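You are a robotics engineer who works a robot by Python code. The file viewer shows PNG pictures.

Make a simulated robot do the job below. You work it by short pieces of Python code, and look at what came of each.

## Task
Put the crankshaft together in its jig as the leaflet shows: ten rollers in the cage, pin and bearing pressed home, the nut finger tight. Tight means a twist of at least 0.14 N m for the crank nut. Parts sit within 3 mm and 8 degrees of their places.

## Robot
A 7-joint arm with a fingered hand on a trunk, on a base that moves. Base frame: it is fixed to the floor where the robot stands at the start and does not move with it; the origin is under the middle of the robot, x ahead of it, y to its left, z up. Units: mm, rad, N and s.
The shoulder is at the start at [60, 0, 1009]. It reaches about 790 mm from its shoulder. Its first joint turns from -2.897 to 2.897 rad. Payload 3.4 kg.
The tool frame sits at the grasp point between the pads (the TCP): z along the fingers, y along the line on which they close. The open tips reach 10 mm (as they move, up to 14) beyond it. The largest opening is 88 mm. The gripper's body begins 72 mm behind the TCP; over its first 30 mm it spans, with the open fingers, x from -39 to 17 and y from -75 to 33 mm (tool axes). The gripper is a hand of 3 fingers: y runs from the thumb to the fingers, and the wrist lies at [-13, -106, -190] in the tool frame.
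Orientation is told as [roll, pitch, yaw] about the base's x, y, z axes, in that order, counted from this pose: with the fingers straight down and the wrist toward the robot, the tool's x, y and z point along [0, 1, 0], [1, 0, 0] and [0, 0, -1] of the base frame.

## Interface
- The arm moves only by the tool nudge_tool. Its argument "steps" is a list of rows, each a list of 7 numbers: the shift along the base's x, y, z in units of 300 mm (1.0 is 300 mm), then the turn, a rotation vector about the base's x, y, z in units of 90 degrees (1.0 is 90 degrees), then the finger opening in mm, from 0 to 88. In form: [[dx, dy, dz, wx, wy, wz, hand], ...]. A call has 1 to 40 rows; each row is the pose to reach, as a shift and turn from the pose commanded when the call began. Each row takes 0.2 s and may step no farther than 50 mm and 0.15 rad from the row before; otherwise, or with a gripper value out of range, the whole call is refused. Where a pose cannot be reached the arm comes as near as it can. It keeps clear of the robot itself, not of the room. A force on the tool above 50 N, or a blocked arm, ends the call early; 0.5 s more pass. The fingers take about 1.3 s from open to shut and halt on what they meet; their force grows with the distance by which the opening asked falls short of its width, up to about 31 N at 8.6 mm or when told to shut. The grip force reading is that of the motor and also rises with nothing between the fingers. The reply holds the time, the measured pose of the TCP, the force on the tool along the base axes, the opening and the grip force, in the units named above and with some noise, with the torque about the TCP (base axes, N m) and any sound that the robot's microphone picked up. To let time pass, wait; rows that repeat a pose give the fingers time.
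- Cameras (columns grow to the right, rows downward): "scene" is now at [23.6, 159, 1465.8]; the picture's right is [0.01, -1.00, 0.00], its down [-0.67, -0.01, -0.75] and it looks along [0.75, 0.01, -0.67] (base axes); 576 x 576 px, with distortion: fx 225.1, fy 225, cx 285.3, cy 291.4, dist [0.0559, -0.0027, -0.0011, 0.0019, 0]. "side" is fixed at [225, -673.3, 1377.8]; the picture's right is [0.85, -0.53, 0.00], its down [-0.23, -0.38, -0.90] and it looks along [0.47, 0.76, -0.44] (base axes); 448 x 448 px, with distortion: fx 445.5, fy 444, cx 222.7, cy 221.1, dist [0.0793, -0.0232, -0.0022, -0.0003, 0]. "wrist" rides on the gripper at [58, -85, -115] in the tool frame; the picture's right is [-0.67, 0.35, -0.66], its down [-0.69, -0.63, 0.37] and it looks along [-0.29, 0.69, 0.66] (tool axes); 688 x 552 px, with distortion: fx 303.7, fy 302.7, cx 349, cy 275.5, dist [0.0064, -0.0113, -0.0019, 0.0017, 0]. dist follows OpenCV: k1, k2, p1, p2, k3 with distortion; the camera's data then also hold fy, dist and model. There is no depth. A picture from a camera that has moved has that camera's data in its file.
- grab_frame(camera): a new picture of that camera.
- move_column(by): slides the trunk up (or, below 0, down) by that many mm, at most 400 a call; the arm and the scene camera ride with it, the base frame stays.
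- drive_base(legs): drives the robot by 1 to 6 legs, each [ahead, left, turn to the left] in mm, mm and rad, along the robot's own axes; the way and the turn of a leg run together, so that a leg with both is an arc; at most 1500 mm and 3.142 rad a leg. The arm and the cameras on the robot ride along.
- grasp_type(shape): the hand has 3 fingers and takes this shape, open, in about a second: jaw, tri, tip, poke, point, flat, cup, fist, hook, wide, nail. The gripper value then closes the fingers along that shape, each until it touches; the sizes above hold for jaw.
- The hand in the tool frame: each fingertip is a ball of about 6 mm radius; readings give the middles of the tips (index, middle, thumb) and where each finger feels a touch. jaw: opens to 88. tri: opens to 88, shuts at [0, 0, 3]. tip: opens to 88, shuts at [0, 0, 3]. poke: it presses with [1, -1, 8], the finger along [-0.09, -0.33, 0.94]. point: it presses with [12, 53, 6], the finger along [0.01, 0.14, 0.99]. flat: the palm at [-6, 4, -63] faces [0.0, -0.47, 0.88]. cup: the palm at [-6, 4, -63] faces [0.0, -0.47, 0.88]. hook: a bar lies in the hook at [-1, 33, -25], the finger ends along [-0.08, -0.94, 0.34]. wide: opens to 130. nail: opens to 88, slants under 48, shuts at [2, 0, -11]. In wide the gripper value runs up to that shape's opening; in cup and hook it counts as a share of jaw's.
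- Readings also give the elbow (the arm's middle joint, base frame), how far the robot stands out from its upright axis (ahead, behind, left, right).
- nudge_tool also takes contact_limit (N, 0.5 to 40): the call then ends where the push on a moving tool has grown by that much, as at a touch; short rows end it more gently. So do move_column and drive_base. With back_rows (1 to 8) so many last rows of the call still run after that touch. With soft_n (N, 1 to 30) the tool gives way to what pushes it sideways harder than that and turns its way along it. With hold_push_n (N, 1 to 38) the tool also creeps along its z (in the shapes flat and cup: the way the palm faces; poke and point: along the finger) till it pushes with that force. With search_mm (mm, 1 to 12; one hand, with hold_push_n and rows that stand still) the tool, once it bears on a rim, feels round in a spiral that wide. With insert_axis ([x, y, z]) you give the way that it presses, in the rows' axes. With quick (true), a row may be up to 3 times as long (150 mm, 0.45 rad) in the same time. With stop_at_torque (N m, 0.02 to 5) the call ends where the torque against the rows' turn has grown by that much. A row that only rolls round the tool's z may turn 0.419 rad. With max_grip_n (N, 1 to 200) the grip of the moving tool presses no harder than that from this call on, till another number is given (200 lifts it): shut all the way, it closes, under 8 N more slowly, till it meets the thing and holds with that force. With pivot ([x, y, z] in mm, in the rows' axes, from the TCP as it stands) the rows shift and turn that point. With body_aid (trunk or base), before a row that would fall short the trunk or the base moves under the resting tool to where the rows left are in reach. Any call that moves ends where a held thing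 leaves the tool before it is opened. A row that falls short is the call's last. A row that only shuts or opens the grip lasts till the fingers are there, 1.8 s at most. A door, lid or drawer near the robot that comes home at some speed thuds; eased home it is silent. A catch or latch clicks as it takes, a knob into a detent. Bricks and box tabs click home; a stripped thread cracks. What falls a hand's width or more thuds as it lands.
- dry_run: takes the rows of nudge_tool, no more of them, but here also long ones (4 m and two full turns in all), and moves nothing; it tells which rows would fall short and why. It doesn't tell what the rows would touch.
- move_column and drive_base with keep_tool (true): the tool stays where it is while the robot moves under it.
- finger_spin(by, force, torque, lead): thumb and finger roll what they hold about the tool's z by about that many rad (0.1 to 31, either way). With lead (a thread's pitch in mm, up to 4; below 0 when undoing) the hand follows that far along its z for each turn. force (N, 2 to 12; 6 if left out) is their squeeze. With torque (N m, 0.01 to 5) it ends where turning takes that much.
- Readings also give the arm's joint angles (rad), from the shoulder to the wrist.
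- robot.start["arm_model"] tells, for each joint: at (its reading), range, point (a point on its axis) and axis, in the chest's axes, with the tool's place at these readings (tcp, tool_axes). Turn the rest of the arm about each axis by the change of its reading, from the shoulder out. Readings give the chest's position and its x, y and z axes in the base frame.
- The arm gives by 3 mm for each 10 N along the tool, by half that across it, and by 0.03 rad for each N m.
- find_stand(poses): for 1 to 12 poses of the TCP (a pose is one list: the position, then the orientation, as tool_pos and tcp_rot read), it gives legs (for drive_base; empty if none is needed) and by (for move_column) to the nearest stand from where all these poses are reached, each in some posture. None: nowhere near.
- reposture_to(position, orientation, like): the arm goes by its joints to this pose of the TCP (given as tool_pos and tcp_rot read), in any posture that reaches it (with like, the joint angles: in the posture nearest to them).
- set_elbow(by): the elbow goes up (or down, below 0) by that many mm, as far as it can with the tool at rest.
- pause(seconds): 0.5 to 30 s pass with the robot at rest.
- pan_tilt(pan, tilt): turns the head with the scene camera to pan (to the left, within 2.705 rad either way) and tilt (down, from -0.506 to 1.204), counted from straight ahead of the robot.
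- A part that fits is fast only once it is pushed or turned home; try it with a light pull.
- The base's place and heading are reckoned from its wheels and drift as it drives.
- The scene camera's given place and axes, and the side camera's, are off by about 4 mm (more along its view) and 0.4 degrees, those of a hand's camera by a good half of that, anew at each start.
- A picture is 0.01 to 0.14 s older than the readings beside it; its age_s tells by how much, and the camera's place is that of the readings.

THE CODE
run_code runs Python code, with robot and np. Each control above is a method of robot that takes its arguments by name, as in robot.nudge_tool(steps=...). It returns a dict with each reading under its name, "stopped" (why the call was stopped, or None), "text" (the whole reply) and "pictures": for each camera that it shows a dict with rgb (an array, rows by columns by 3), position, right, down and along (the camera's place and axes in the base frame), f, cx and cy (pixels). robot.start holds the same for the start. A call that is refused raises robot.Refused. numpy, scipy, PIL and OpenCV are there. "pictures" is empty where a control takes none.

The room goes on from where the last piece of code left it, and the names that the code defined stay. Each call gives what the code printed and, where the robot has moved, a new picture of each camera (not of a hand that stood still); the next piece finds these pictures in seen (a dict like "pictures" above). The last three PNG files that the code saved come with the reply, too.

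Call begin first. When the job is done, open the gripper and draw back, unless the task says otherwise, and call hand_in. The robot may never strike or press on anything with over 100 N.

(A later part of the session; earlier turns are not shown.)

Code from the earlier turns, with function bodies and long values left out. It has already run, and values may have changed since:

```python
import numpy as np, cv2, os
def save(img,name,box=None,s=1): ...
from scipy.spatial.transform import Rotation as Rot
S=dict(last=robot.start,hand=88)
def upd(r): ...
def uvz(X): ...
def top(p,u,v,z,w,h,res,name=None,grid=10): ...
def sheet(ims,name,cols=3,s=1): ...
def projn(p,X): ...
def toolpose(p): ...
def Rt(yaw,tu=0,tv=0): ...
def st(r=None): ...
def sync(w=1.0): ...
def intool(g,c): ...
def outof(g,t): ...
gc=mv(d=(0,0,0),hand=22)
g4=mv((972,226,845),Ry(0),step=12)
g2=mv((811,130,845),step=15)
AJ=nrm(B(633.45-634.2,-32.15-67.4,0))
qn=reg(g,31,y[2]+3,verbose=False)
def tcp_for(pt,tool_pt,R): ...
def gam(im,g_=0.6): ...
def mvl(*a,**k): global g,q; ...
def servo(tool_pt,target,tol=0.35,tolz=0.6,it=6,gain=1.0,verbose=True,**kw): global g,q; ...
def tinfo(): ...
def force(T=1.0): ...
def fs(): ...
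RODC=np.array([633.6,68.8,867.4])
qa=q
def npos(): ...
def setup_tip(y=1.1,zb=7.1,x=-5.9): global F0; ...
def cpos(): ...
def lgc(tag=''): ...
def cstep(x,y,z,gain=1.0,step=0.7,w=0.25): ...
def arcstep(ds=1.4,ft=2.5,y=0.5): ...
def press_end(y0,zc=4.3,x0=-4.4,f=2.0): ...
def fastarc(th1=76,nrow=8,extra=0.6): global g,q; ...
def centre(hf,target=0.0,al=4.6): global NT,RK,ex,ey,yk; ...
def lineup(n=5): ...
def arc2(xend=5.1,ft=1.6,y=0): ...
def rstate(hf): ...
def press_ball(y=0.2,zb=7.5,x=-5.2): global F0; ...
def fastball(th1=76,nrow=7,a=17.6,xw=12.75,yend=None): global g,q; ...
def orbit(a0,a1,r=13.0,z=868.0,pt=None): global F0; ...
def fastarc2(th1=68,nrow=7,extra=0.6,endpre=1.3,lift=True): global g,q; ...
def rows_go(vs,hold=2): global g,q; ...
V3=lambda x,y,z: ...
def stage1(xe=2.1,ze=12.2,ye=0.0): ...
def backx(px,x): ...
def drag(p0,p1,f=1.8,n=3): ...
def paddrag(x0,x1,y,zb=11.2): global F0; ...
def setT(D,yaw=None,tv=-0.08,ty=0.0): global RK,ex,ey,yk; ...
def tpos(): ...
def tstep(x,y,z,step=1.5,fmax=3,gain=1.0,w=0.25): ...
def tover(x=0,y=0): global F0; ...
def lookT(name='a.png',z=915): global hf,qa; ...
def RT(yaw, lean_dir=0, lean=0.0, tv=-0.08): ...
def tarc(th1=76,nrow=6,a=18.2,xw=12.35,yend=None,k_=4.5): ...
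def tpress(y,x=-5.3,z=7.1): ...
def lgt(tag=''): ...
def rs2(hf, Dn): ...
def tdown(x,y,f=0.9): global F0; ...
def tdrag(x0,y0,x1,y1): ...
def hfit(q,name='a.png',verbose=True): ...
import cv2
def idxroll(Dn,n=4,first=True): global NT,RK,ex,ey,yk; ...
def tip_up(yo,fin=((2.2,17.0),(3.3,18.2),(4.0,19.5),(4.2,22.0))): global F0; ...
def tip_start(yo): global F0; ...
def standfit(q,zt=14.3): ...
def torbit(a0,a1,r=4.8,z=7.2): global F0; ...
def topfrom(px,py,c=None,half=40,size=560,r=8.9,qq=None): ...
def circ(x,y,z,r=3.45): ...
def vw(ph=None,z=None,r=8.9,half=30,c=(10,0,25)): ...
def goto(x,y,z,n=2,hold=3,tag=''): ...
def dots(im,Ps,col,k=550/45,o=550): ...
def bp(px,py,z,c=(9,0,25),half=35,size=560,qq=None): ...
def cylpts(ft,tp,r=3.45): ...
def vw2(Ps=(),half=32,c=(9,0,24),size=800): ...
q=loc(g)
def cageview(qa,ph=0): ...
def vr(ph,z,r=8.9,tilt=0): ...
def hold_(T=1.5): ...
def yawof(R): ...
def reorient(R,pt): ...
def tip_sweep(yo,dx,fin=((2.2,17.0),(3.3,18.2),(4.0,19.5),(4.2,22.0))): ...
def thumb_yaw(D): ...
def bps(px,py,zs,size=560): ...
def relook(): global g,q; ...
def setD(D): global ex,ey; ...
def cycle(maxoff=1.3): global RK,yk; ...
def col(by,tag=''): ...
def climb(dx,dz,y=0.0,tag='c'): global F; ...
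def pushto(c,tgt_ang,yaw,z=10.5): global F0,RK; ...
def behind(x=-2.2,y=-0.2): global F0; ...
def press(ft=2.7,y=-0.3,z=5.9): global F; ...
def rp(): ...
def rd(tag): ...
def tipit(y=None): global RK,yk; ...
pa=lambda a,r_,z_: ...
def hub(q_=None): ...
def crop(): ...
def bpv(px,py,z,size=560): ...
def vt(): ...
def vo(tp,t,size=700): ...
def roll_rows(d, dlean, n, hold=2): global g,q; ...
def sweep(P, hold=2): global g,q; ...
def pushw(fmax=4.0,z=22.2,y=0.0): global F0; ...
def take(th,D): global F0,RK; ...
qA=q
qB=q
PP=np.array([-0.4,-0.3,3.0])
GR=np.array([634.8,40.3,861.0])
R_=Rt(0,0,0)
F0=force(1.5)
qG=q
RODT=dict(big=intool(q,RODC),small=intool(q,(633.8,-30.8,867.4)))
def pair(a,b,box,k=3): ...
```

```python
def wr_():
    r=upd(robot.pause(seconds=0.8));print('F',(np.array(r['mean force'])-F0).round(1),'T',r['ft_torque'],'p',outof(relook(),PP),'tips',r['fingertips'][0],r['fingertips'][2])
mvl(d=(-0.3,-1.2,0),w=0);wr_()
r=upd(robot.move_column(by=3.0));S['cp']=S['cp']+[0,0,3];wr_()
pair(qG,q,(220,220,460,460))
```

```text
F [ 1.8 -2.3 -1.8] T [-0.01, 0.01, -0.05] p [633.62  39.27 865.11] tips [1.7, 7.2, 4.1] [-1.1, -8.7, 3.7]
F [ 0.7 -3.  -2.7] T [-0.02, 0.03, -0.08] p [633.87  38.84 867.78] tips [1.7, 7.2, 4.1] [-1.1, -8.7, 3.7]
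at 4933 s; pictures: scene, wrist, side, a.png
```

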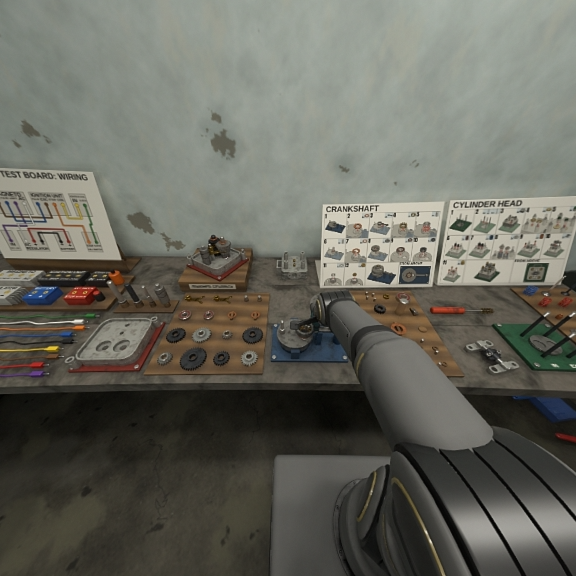

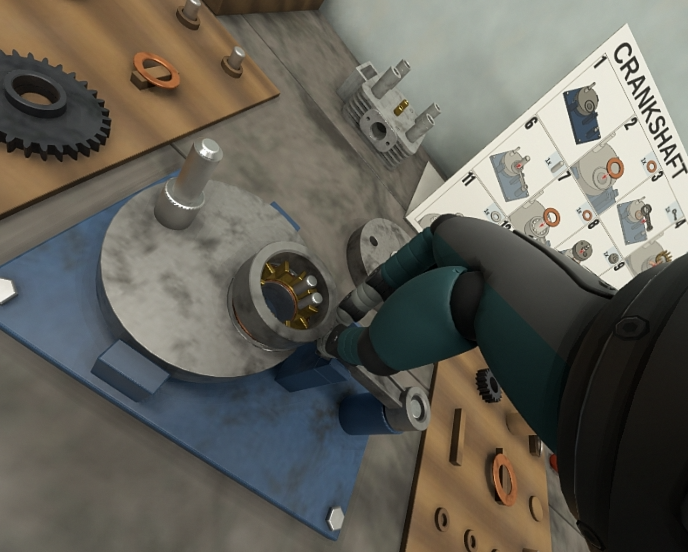

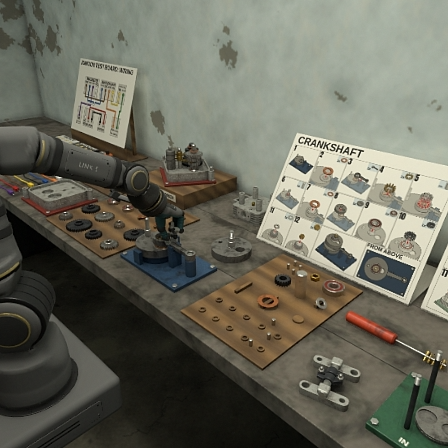

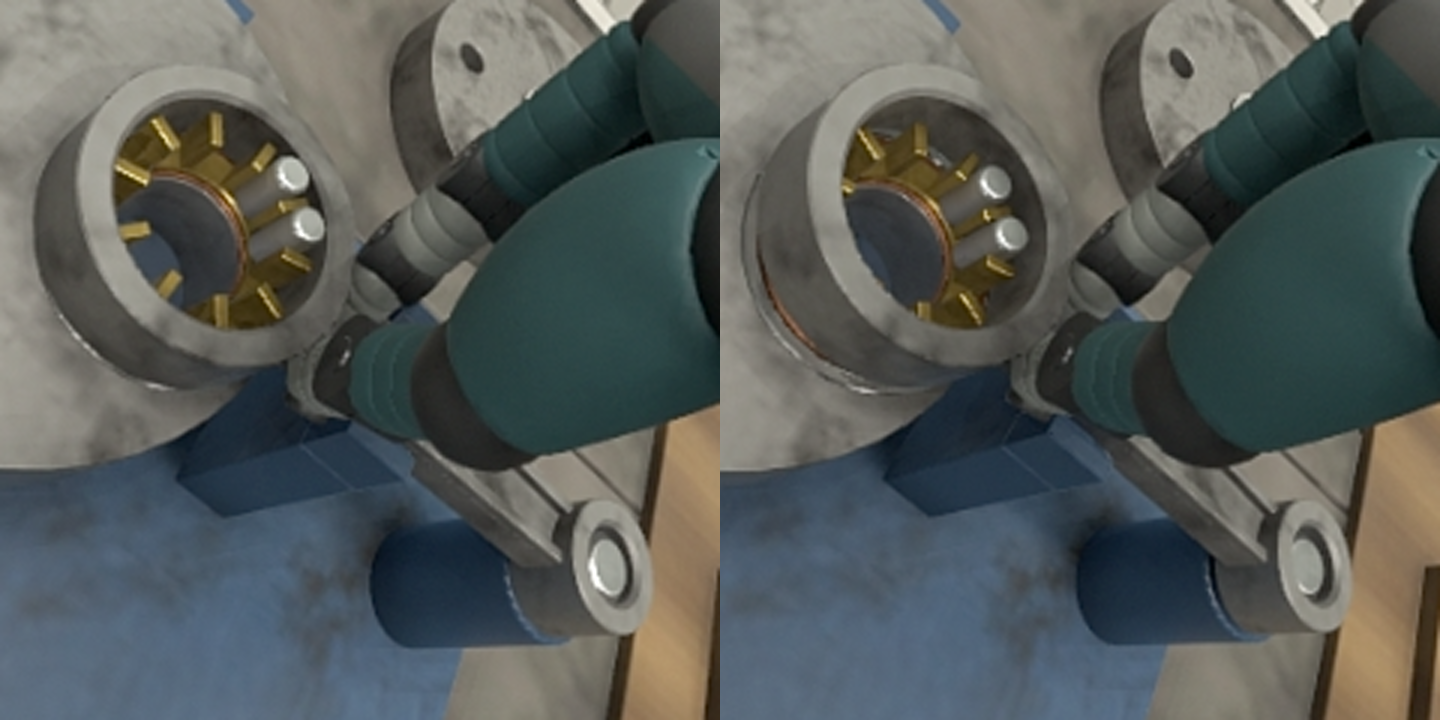

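```python
def up_(by):
    r=upd(robot.move_column(by=float(by)));S['cp']=S['cp']+[0,0,by];wr_()
mvl(R=Rt(-0.012,0,0),d=(0,-1.0,0),w=0);wr_()
for k in range(3):
    up_(4)
    if np.linalg.norm(fs()-F0)>7: break
pair(qG,q,(220,220,460,460))
```

```text
F [-1.3  0.1 -2.2] T [0.02, -0.03, -0.05] p [634.08  38.37 867.85] tips [1.7, 7.2, 4.1] [-1.1, -8.7, 3.7]
F [-0.9 -1.8 -4.2] T [0.01, 0.0, -0.02] p [634.23  37.95 871.84] tips [1.7, 7.2, 4.1] [-1.1, -8.7, 3.7]
F [-0.1  0.4  0.3] T [0.03, -0.04, 0.0] p [633.94  38.61 877.13] tips [4.4, -16.4, -6.1] [-2.5, 9.4, -4.8]
F [-0.2  0.4 -0.1] T [0.04, 0.0, -0.01] p [633.82  38.7  880.97] tips [5.4, -16.7, -7.6] [-2.6, 10.8, -5.1]
at 4939 s; pictures: scene, wrist, side, a.png
```

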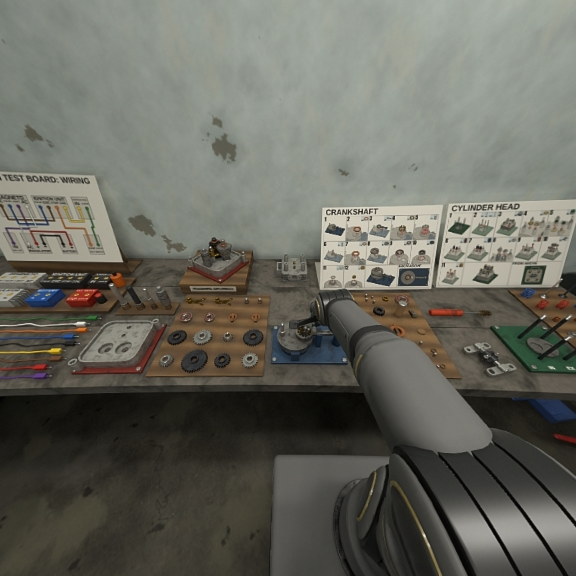

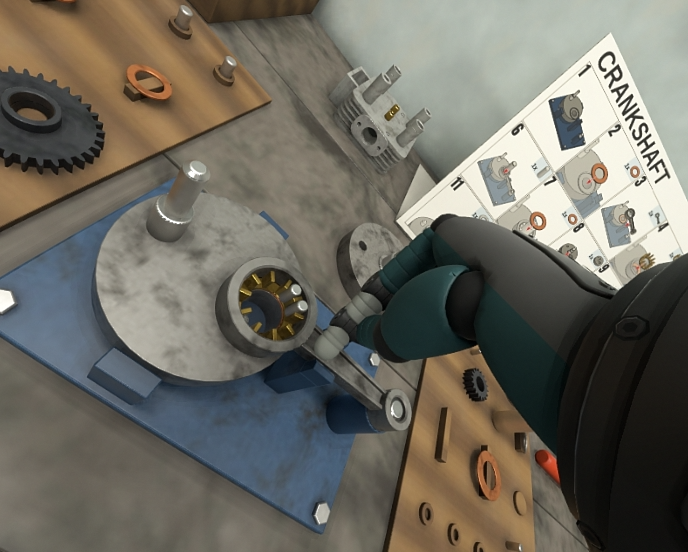

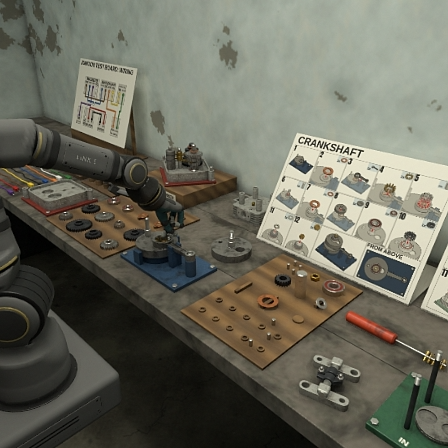

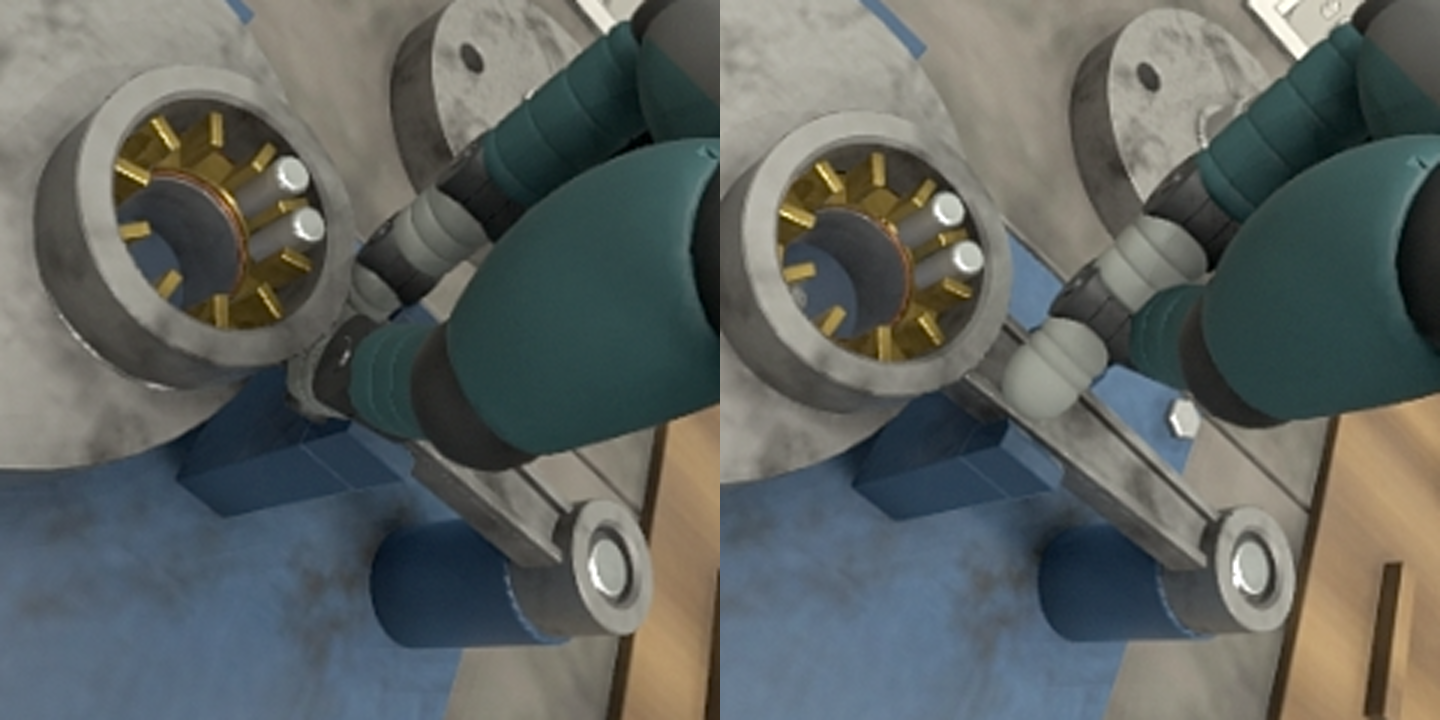

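```python
mvl(d=(0,0,25));r=upd(robot.grasp_type(shape='jaw'));S['hand']=88;sync()
mvl(hand=30,hold=3,max_grip_n=14);print(S['last']['fingertips'])
PP=np.array([0,0,3.0]);GR=np.array([634.4,5.0,860.0]);R_=Rt(0,0,0)
mvl(tcp_for(GR+[0,0,30],PP,R_),R_);mvl(d=GR+[0,0,15]-outof(q,PP),step=10)
servo(PP,GR+[0,0,14],tol=0.7,tolz=1.5,it=3,verbose=False);F0=force(1.5)
mvl(d=GR-outof(q,PP),step=4,contact_limit=3);print(outof(q,PP),fs()-F0);tinfo()
servo(PP,GR,tol=0.6,tolz=0.7,it=3,contact_limit=3)
print([outof(q,t) for t in S['last']['fingertips']])
mvl(hand=0,max_grip_n=14,hold=4);st();wr_();qG=q;RODT=dict(big=intool(q,RODC),small=intool(q,(633.8,-30.8,867.4)));print(RODT)
```

```text
[[4.8, 21.3, 3.4], [-9.5, 21.5, 2.9], [-0.2, -20.8, 2.2]]
[634.64   4.5  860.78] [-0.01  1.    0.67]
  t 4947.9 gap 31.3 grip 0.1 tips [ 4.8 21.3  3.4] [ -0.2 -20.8   2.2] touch None F [-0.15, 0.73, 0.58] 
  err [-0.24  0.5  -0.78] sig 0.06
  err [ 0.22 -0.08  0.38] sig 0.05
[array([655.45,  10.  , 859.25]), array([655.73,  -4.3 , 859.72]), array([613.38,   4.77, 860.39])]
t 4951.1 gap 0.0 grip 14.0 tips [[7.3, 3.3, 3.5], [-8.2, 3.2, 4.0], [0.0, -11.2, 3.0]] touch [[7.0, 2.9, 3.7], [-8.9, 3.1, 5.1], [-0.1, -9.2, 3.3]] F [2.16, 0.29, 1.8] T [-0.01, 0.17, -0.05] stop None
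F [4.9 0.1 2.6] T [-0.02, -0.07, 0.03] p [635.66   4.24 860.14] tips [3.2, 2.9, 3.6] [-1.1, -9.4, 3.2]
{'big': array([64.22,  0.21, -4.15]), 'small': array([-35.02,  -2.03,  -4.32])}
at 4952 s; pictures: scene, wrist, side
```

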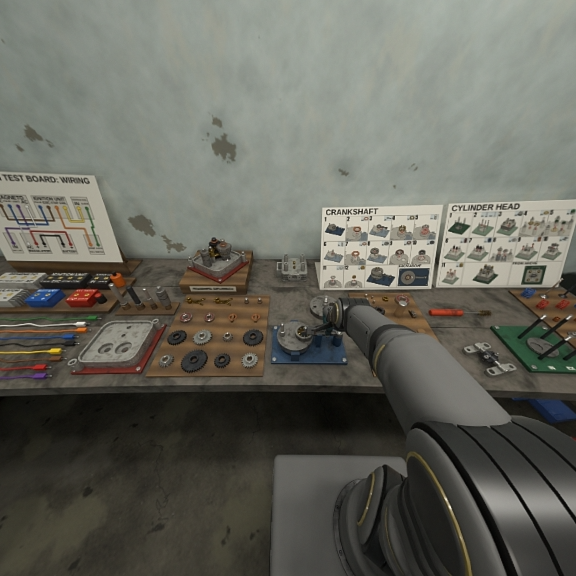

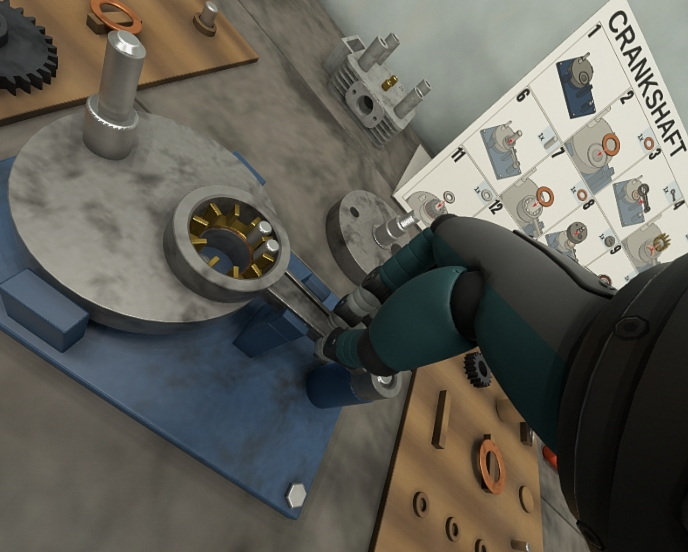

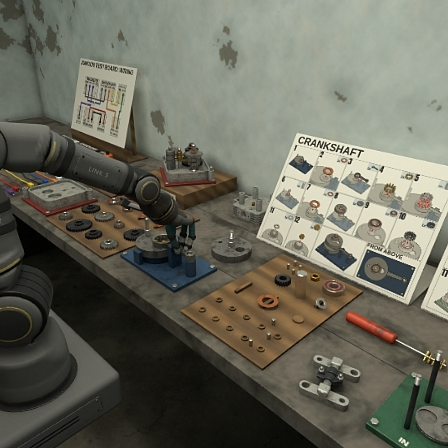

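```python
st();print([outof(q,t) for t in S['last']['fingertips']],[outof(q,t) for t in S['last']['touch'] if t])
im=cv2.resize(gam(q['rgb'][240:420,240:420],0.7),None,fx=5,fy=5,interpolation=cv2.INTER_CUBIC)
tp0,tR0=toolpose(q)
for t in S['last']['fingertips']:
    a=projn(q,tp0+tR0@np.array(t));cv2.circle(im,(int((a[0]-240+.5)*5),int((a[1]-240+.5)*5)),4,(255,0,0),-1)
save(im,'a.png')
```

```text
t 4951.9 gap 0.0 grip 14.1 tips [[3.2, 2.9, 3.6], [-8.2, 3.2, 4.0], [-1.1, -9.4, 3.2]] touch [[2.6, 4.6, 4.2], [-8.0, 3.0, 4.8], [-0.7, -10.3, 2.7]] F [4.89, -0.12, 2.49] T [-0.02, -0.07, 0.03] stop None
[array([638.55,   7.46, 859.55]), array([638.91,  -3.94, 859.14]), array([626.27,   3.1 , 859.93])] [array([640.25,   6.87, 858.96]), array([638.71,  -3.74, 858.34]), array([625.37,   3.49, 860.42])]
at 4952 s; pictures: a.png
```

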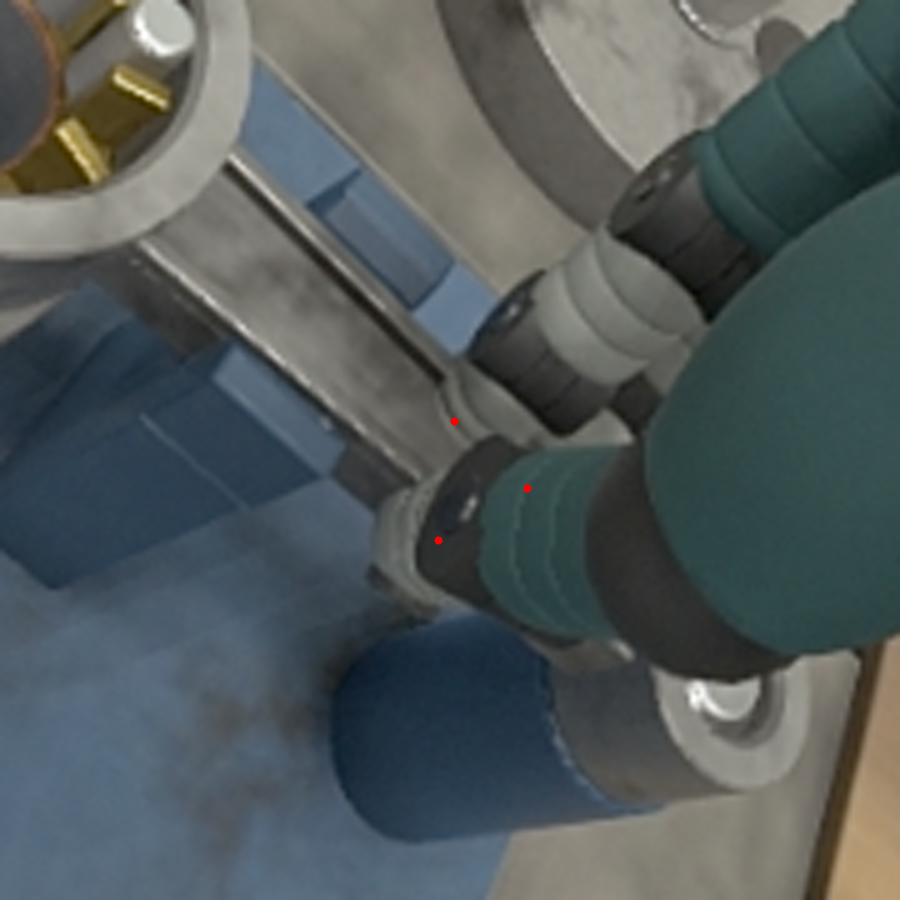

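```python
mvl(d=(1.6,0,0),w=0);wr_()
up_(4);up_(3)
pair(qG,q,(150,170,430,450),2.5)
```

```text
F [ 3.  -0.1  3.4] T [0.01, -0.2, -0.03] p [636.69   4.12 860.8 ] tips [2.9, 2.1, 3.5] [-1.5, -11.3, 3.9]
F [15.1 10.5  7. ] T [0.01, -0.19, 0.2] p [641.82   6.71 867.87] tips [4.2, -7.9, -1.1] [-2.1, 12.0, -5.1]
F [-0.1 -1.   4.4] T [-0.02, -0.03, 0.05] p [635.21   4.83 867.79] tips [3.1, -7.8, -1.3] [-2.1, 10.8, -3.5]
at 4960 s; pictures: scene, wrist, side, a.png
```

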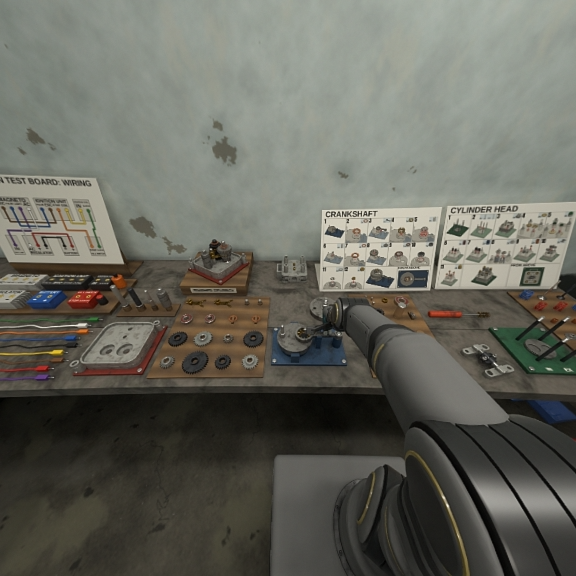

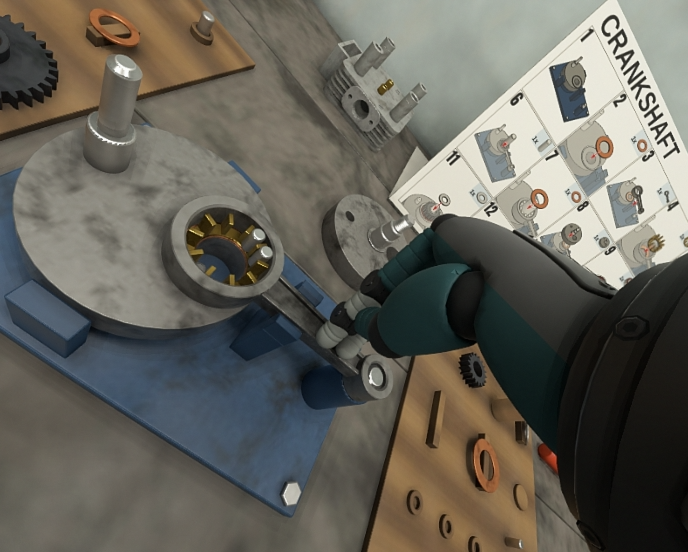

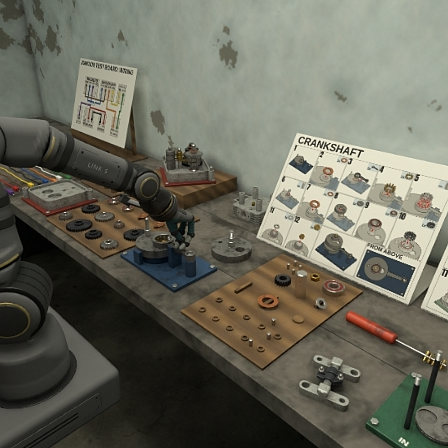

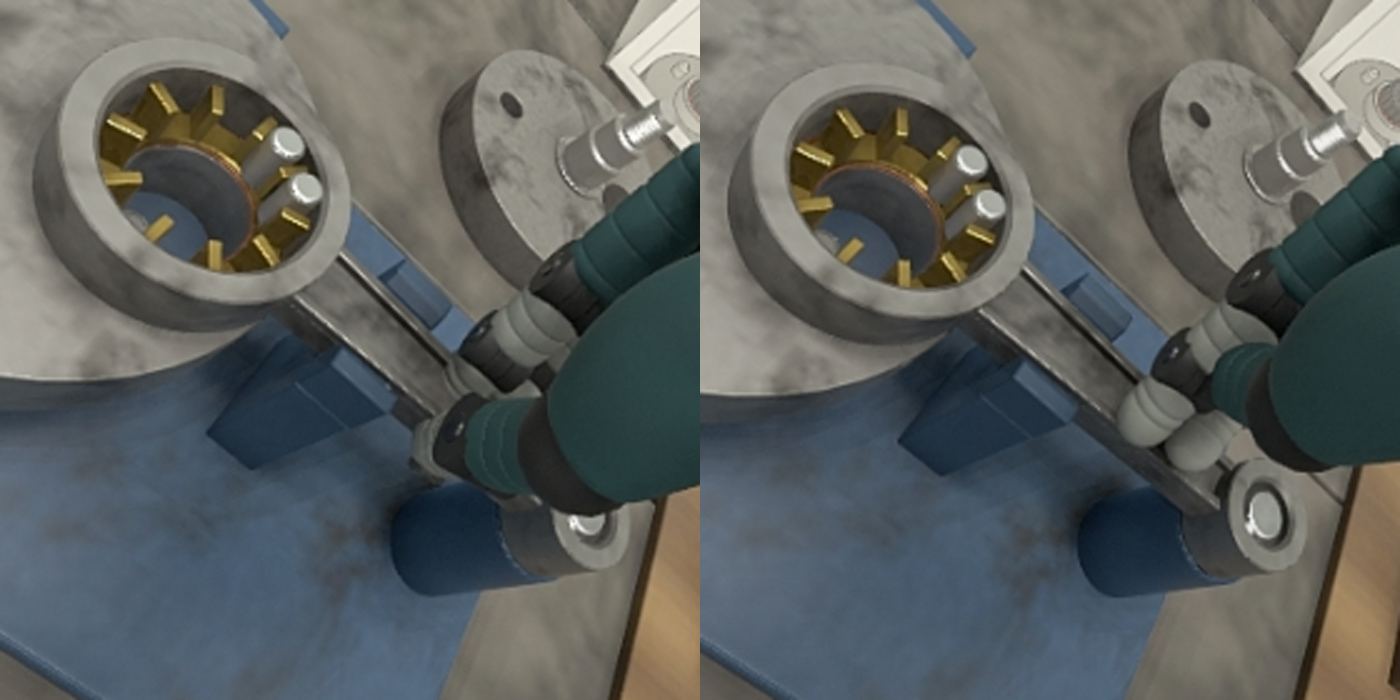

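```python
mvl(d=(0,0,14),step=5);mvl(hand=30,hold=3);st()
fr=[]
for k,v in list(globals().items()):
    if isinstance(v,dict) and 'rgb' in v and 'tool' in v and k not in('g','q'): fr.append((k,v))
    elif isinstance(v,list) and v and isinstance(v[0],dict) and 'rgb' in v[0] and 'tool' in v[0] and k in('gs','gs_','RV','AJ','TV','views'): fr+= [(k+str(i),x) for i,x in enumerate(v)]
for k,v in fr[:46]: print(k,uvz(toolpose(v)[0]).round(0),np.array(v.get('tips',[[0]*3]*3))[[0,2]].round(0).tolist())
```

```text
t 4967.8 gap 16.9 grip 0.0 tips [[3.9, -5.1, -4.1], [-8.7, 20.3, 3.1], [-0.1, 5.1, -5.3]] touch None F [0.06, -0.02, -0.05] T [-0.02, -0.01, -0.01] stop None
p [ 720. -337.  878.] [[-0.0, 35.0, 3.0], [-1.0, -36.0, 1.0]]
views0 [659.  18. 894.] [[0.0, 42.0, 4.0], [0.0, -44.0, 3.0]]
views1 [659. -34. 893.] [[0.0, 42.0, 4.0], [0.0, -44.0, 3.0]]
views2 [635.  -8. 894.] [[0.0, 42.0, 4.0], [0.0, -44.0, 3.0]]
views3 [685.  -9. 893.] [[0.0, 42.0, 4.0], [0.0, -44.0, 3.0]]
TV0 [ 700. -217.  890.] [[4.0, 50.0, 2.0], [-0.0, -52.0, 1.0]]
TV1 [ 740. -290.  896.] [[4.0, 50.0, 2.0], [-0.0, -52.0, 1.0]]
TV2 [ 662. -348.  888.] [[4.0, 50.0, 2.0], [-0.0, -52.0, 1.0]]
TV3 [ 756. -358.  895.] [[4.0, 50.0, 2.0], [-0.0, -52.0, 1.0]]
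TV4 [ 810. -300.  894.] [[4.0, 50.0, 2.0], [-0.0, -52.0, 1.0]]
TV5 [ 828. -208.  893.] [[4.0, 50.0, 2.0], [-0.0, -52.0, 1.0]]
TV6 [ 800. -129.  895.] [[4.0, 50.0, 2.0], [-0.0, -52.0, 1.0]]
TV7 [ 758. -129.  892.] [[4.0, 50.0, 2.0], [-0.0, -52.0, 1.0]]
g0 [629.  67. 862.] [[0.0, 41.0, 4.0], [0.0, -43.0, 4.0]]
g1 [810. 128. 900.] [[5.0, 23.0, 3.0], [-0.0, -23.0, 2.0]]
ga [635.  69. 863.] [[1.0, 27.0, -10.0], [-0.0, -28.0, -11.0]]
gb [874. 190. 811.] [[1.0, 2.0, 3.0], [5.0, -2.0, -34.0]]
gc [651. -83. 822.] [[7.0, 17.0, 4.0], [-0.0, -17.0, 2.0]]
RV0 [799. 122. 940.] [[5.0, 35.0, 2.0], [0.0, -38.0, 3.0]]
RV1 [849. 132. 930.] [[5.0, 35.0, 2.0], [0.0, -38.0, 3.0]]
RV2 [827. 191. 930.] [[5.0, 35.0, 2.0], [0.0, -38.0, 3.0]]
g2 [811. 128. 847.] [[5.0, 23.0, 3.0], [-0.0, -23.0, 2.0]]
g3 [971. 227. 880.] [[5.0, 56.0, -2.0], [-0.0, -59.0, -4.0]]
g4 [973. 226. 843.] [[5.0, 56.0, -2.0], [-0.0, -59.0, -4.0]]
gs0 [ 743. -136.  817.] [[2.0, 14.0, -11.0], [2.0, -14.0, -11.0]]
gs1 [ 743. -136.  817.] [[2.0, 14.0, -11.0], [2.0, -14.0, -11.0]]
gs2 [ 743. -136.  817.] [[2.0, 14.0, -11.0], [2.0, -14.0, -11.0]]
gs3 [ 743. -136.  817.] [[2.0, 14.0, -11.0], [2.0, -14.0, -11.0]]
qn [634.  38. 871.] [[1.0, 11.0, 1.0], [-0.0, -11.0, 2.0]]
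J1 [715.  17. 900.] [[-0.0, 50.0, 2.0], [1.0, -51.0, 1.0]]
J2 [729.  -2. 900.] [[-0.0, 50.0, 2.0], [1.0, -51.0, 1.0]]
J3 [708.   4. 900.] [[-0.0, 50.0, 2.0], [1.0, -51.0, 1.0]]
J4 [722.  40. 899.] [[-0.0, 44.0, 3.0], [0.0, -44.0, 3.0]]
q0 [630.  66. 864.] [[0.0, 41.0, 4.0], [0.0, -43.0, 4.0]]
q_ [630.  67. 864.] [[0.0, 41.0, 4.0], [0.0, -43.0, 4.0]]
J5 [723.  41. 898.] [[-0.0, 44.0, 3.0], [0.0, -44.0, 3.0]]
A2 [ 745. -138.  822.] [[3.0, 7.0, -10.0], [2.0, -9.0, -12.0]]
A3 [691. -11. 901.] [[3.0, 7.0, -10.0], [2.0, -9.0, -12.0]]
B0 [651.  60. 869.] [[4.0, 7.0, -10.0], [2.0, -11.0, -12.0]]
B1 [650.  60. 865.] [[4.0, 7.0, -10.0], [2.0, -11.0, -12.0]]
B2 [651.  60. 864.] [[4.0, 7.0, -10.0], [2.0, -11.0, -12.0]]
B3 [651.  59. 863.] [[3.0, 7.0, -10.0], [4.0, -9.0, -11.0]]
B4 [651.  59. 863.] [[3.0, 7.0, -10.0], [4.0, -9.0, -11.0]]
B5 [651.  59. 863.] [[1.0, 13.0, -10.0], [2.0, -13.0, -12.0]]
v_ [685.  -9. 893.] [[0.0, 42.0, 4.0], [0.0, -44.0, 3.0]]
PA [ 778. -142.  806.] [[1.0, 13.0, -10.0], [2.0, -13.0, -12.0]]
at 4968 s; pictures: scene, wrist, side
```

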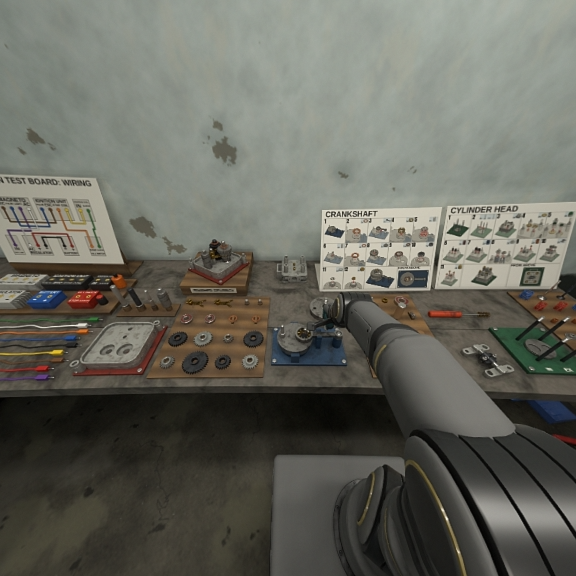

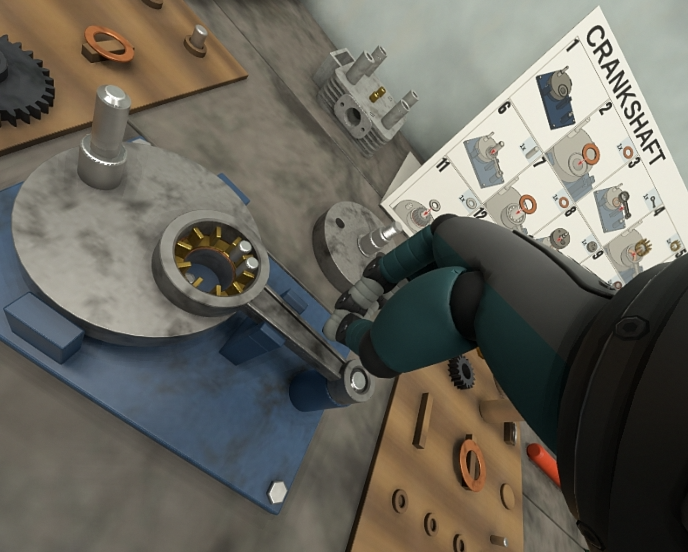

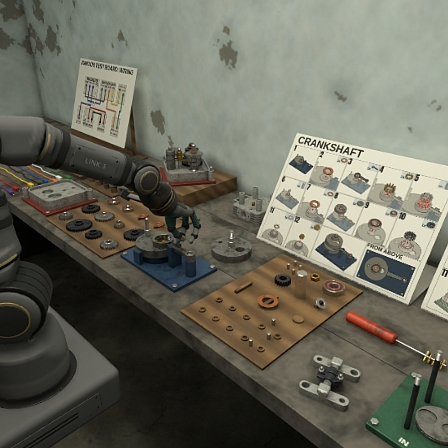

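```python
mvl(d=(0,0,20),hand=88,hold=6,max_grip_n=30);st()
sheet([gam(v['rgb'],0.8) for v in (qn,gc,g4,g2)],'a.png',cols=2)
print(qn['tips'],toolpose(qn)[1].round(2),type(AJ),[ (k,uvz(toolpose(v)[0]).round(0),np.array(v.get('tips',[[0]*3]*3))[[0,2]].round(0).tolist()) for k,v in fr[46:] if k[:2] in('AJ',)])
```

```text
t 4971.8 gap 28.8 grip 0.0 tips [[3.4, -4.8, -1.8], [-9.4, 49.8, 3.6], [-0.7, 5.0, -4.3]] touch None F [-0.21, -0.13, 0.31] T [-0.02, 0.01, -0.02] stop None
[[0.8, 10.7, 1.4], [-6.9, -2.0, -48.9], [-0.5, -11.3, 2.0]] [[-0.21  0.98  0.06]
 [ 0.97  0.21 -0.12]
 [-0.13  0.03 -0.99]] <class 'numpy.ndarray'> []
at 4972 s; pictures: scene, wrist, side, a.png
```

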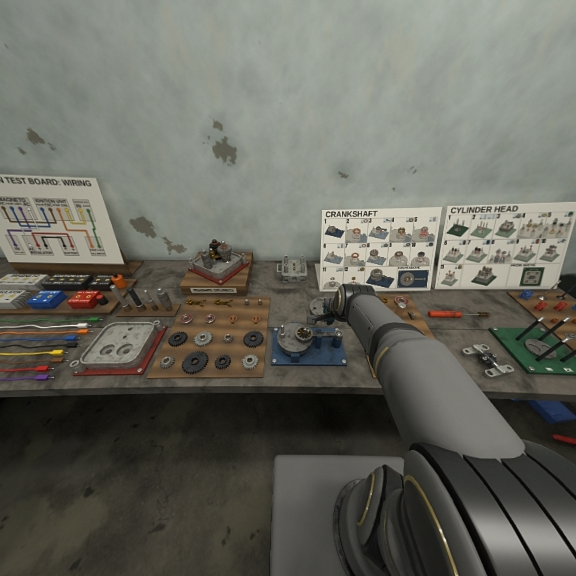

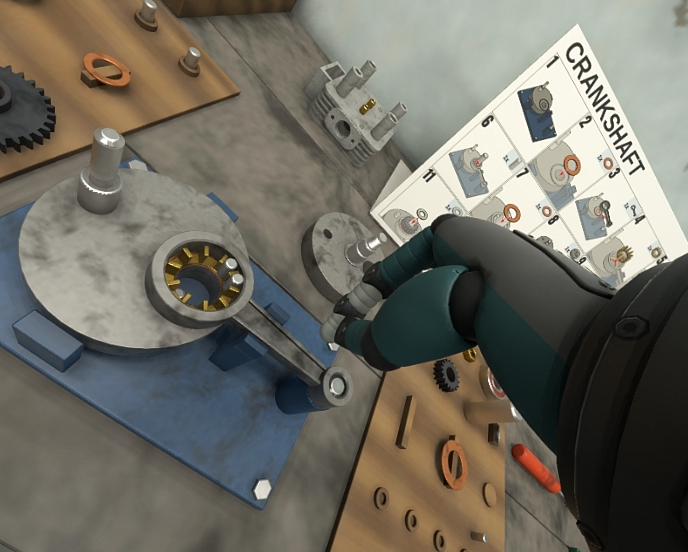

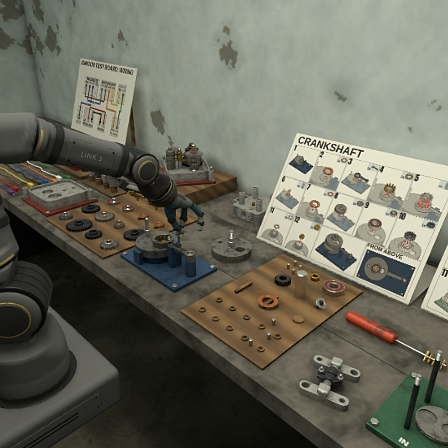

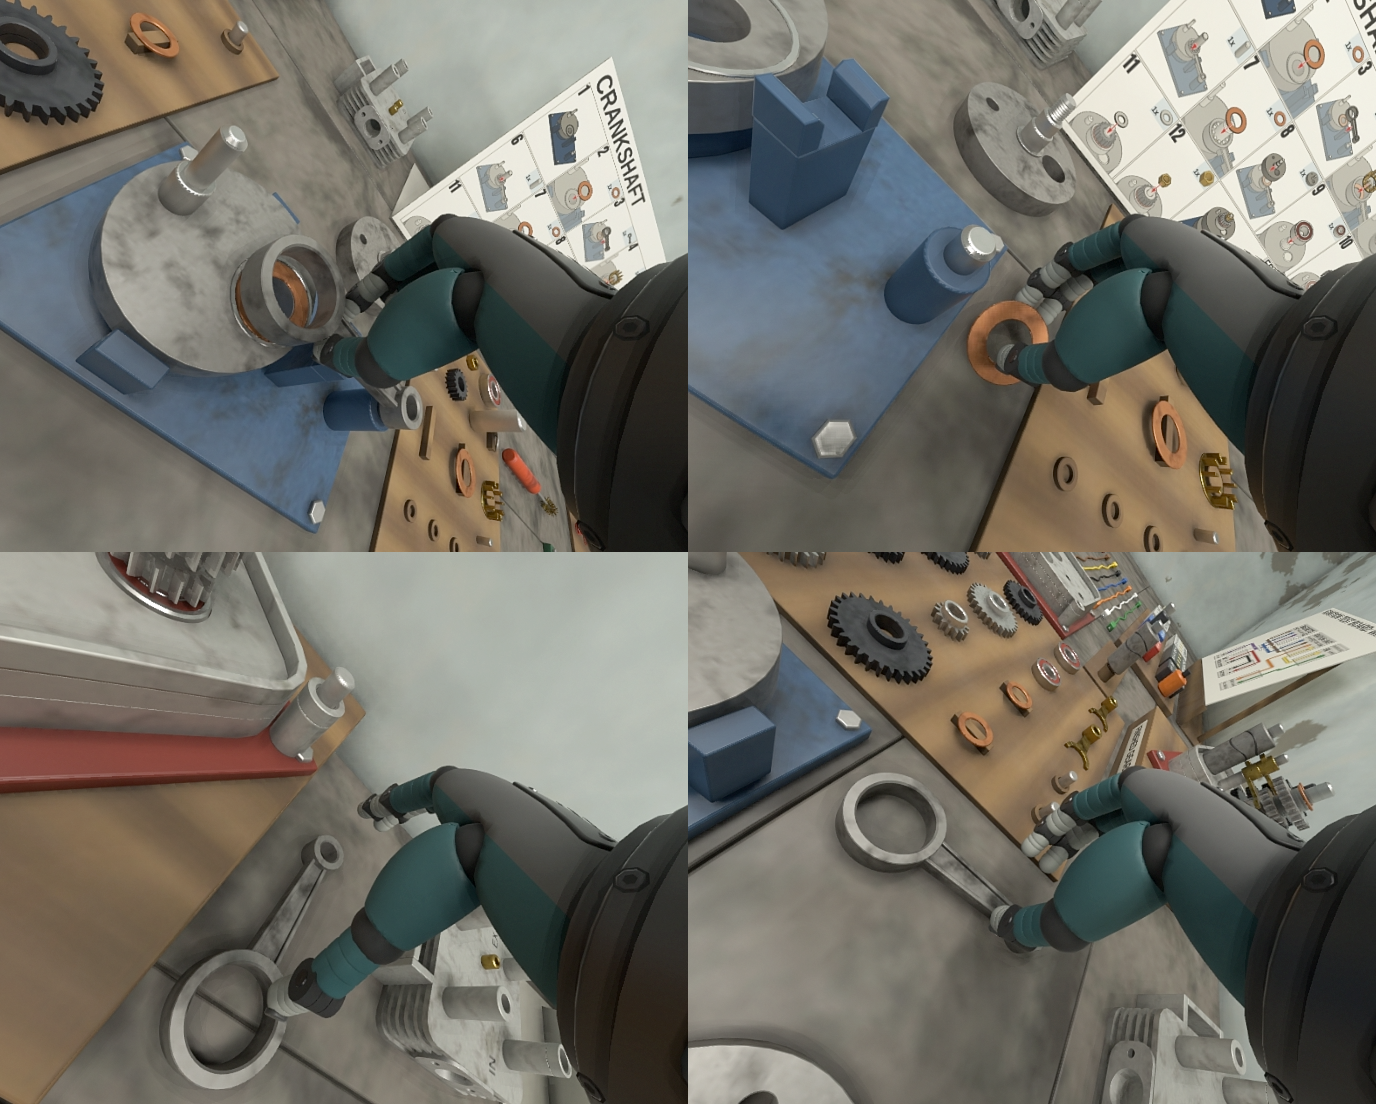

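```python
mvl(d=(0,0,25))
r=upd(robot.grasp_type(shape='hook'));S['hand']=88;st(r)
r=upd(robot.grasp_type(shape='tip'));S['hand']=88;st(r);sync()
mvl(hand=28,hold=3);st()
```

```text
t 4978.3 gap 40.2 grip 0.1 tips [[13.7, 27.4, -12.0], [-8.9, 32.3, -9.4], [5.5, 48.2, -37.5]] touch None F [0.4, 0.2, -1.5] T [-0.01, -0.01, 0.01] stop None
t 4979.2 gap 84.1 grip 0.1 tips [[4.5, 48.1, 3.1], [-8.3, -2.0, -37.0], [6.4, -24.5, 6.4]] touch None F [0.3, 0.1, 0.5] T [-0.03, 0.01, -0.03] stop None
t 4981.1 gap 28.2 grip 0.0 tips [[0.2, 19.9, 2.8], [-7.1, -2.9, -39.0], [-0.3, -21.5, 2.3]] touch None F [-0.09, -0.11, -0.08] T [0.01, 0.01, 0.0] stop None
at 4981 s; pictures: scene, wrist, side
```

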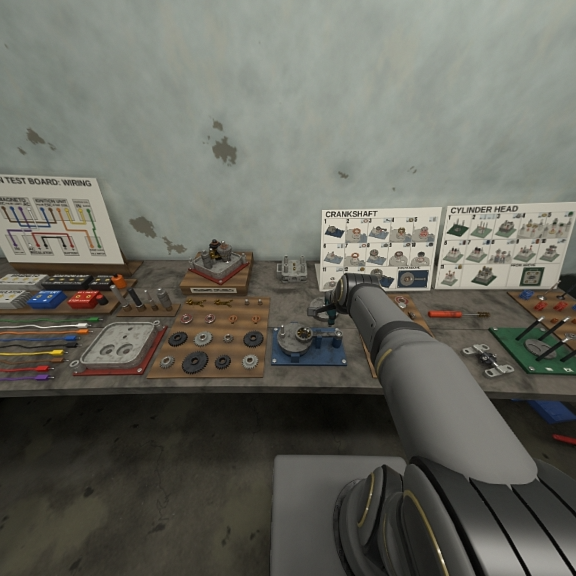

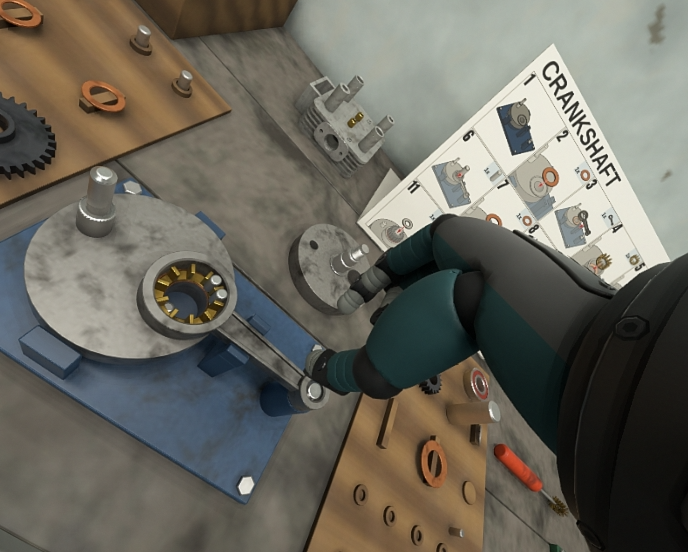

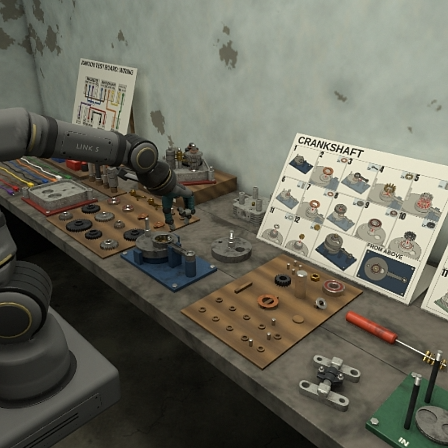

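```python
PP=np.array([0,-0.6,2.7]);GR=np.array([634.5,39.6,859.0]);R_=Rt(0,0,0)
mvl(tcp_for(GR+[0,0,35],PP,R_),R_);mvl(d=GR+[0,0,16]-outof(q,PP),step=10)
servo(PP,GR+[0,0,15],tol=0.5,tolz=1.5,it=4,verbose=False);F0=force(1.5)
mvl(d=GR-outof(q,PP),step=4,contact_limit=3);print(outof(q,PP),fs()-F0);tinfo()
servo(PP,GR,tol=0.55,tolz=0.7,it=4,contact_limit=3)
mvl(hand=0,max_grip_n=7.5,hold=4);st();wr_();qG=q;RODT=dict(big=intool(q,RODC),small=intool(q,(633.8,-30.8,867.4)));print(RODT)
```

```text
[634.95  38.69 858.17] [0.21 0.21 0.32]
  t 4986.0 gap 28.3 grip 0.0 tips [ 0.2 19.9  2.8] [ -0.3 -21.5   2.3] touch None F [0.08, 0.12, 0.24] 
  err [-0.45  0.91  0.83] sig 0.05
  err [ 0.    0.26 -0.09] sig 0.04
t 4989.2 gap 0.0 grip 7.5 tips [[1.7, 4.9, 4.4], [-7.3, -2.1, -46.5], [0.3, -11.1, 3.3]] touch [[1.0, 5.6, 3.3], None, [-0.9, -10.8, 2.0]] F [0.66, -0.82, 2.11] T [0.0, -0.02, -0.04] stop None
F [ 2.1 -0.3  2.1] T [0.04, -0.02, 0.01] p [634.89  38.98 860.22] tips [1.7, 4.9, 4.4] [-0.3, -12.3, 2.7]
{'big': array([29.46,  0.05, -4.54]), 'small': array([-69.8 ,  -1.69,  -4.32])}
at 4990 s; pictures: scene, wrist, side
```

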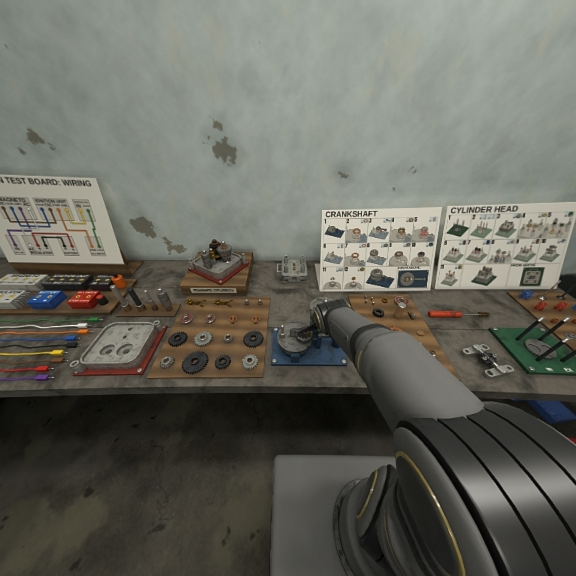

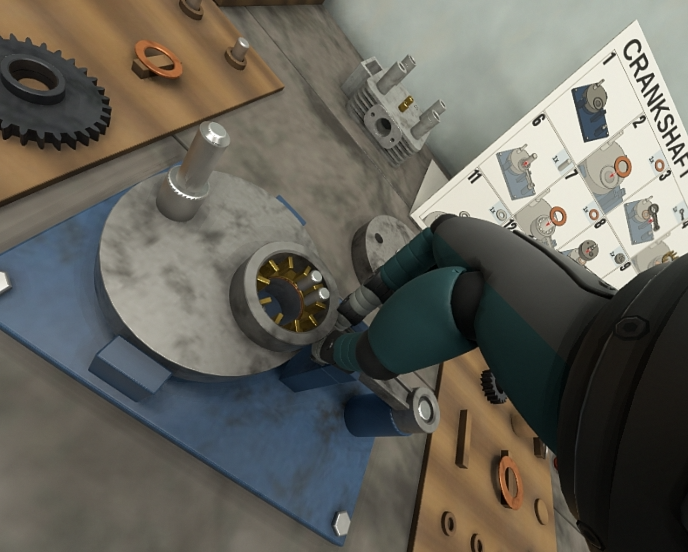

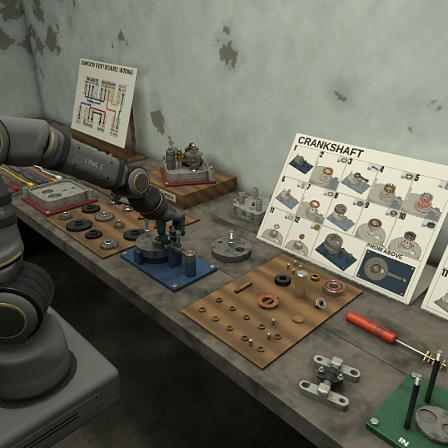

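```python
mvl(hand=24,max_grip_n=40,hold=3);st()
servo(PP,GR+[0,0,0.3],tol=0.55,tolz=0.7,it=3,contact_limit=3)
mvl(hand=13,hold=4);st();wr_();st()
```

```text
t 4992.2 gap 23.9 grip 0.0 tips [[-0.3, 17.8, 3.3], [-7.0, -2.8, -39.8], [0.8, -19.2, 3.7]] touch None F [0.61, -0.33, 0.64] T [-0.01, 0.01, 0.0] stop None
  err [0.77 0.32 0.54] sig 0.05
  err [ 0.17 -0.29 -0.31] sig 0.05
t 4994.4 gap 13.9 grip 0.1 tips [[-0.8, 12.3, 3.0], [-8.4, -2.2, -38.5], [0.3, -14.0, 3.1]] touch None F [0.1, -0.44, 0.74] T [0.01, -0.04, 0.0] stop None
F [-0.1 -0.3  0.7] T [-0.01, 0.02, -0.01] p [634.23  39.87 859.61] tips [-0.8, 12.3, 3.0] [0.3, -14.0, 3.1]
t 4995.2 gap 13.3 grip 0.1 tips [[-0.8, 12.3, 3.0], [-8.4, -2.2, -38.5], [0.3, -14.0, 3.1]] touch None F [-0.22, -0.37, 0.58] T [-0.01, 0.02, -0.01] stop None
at 4995 s; pictures: scene, wrist, side
```

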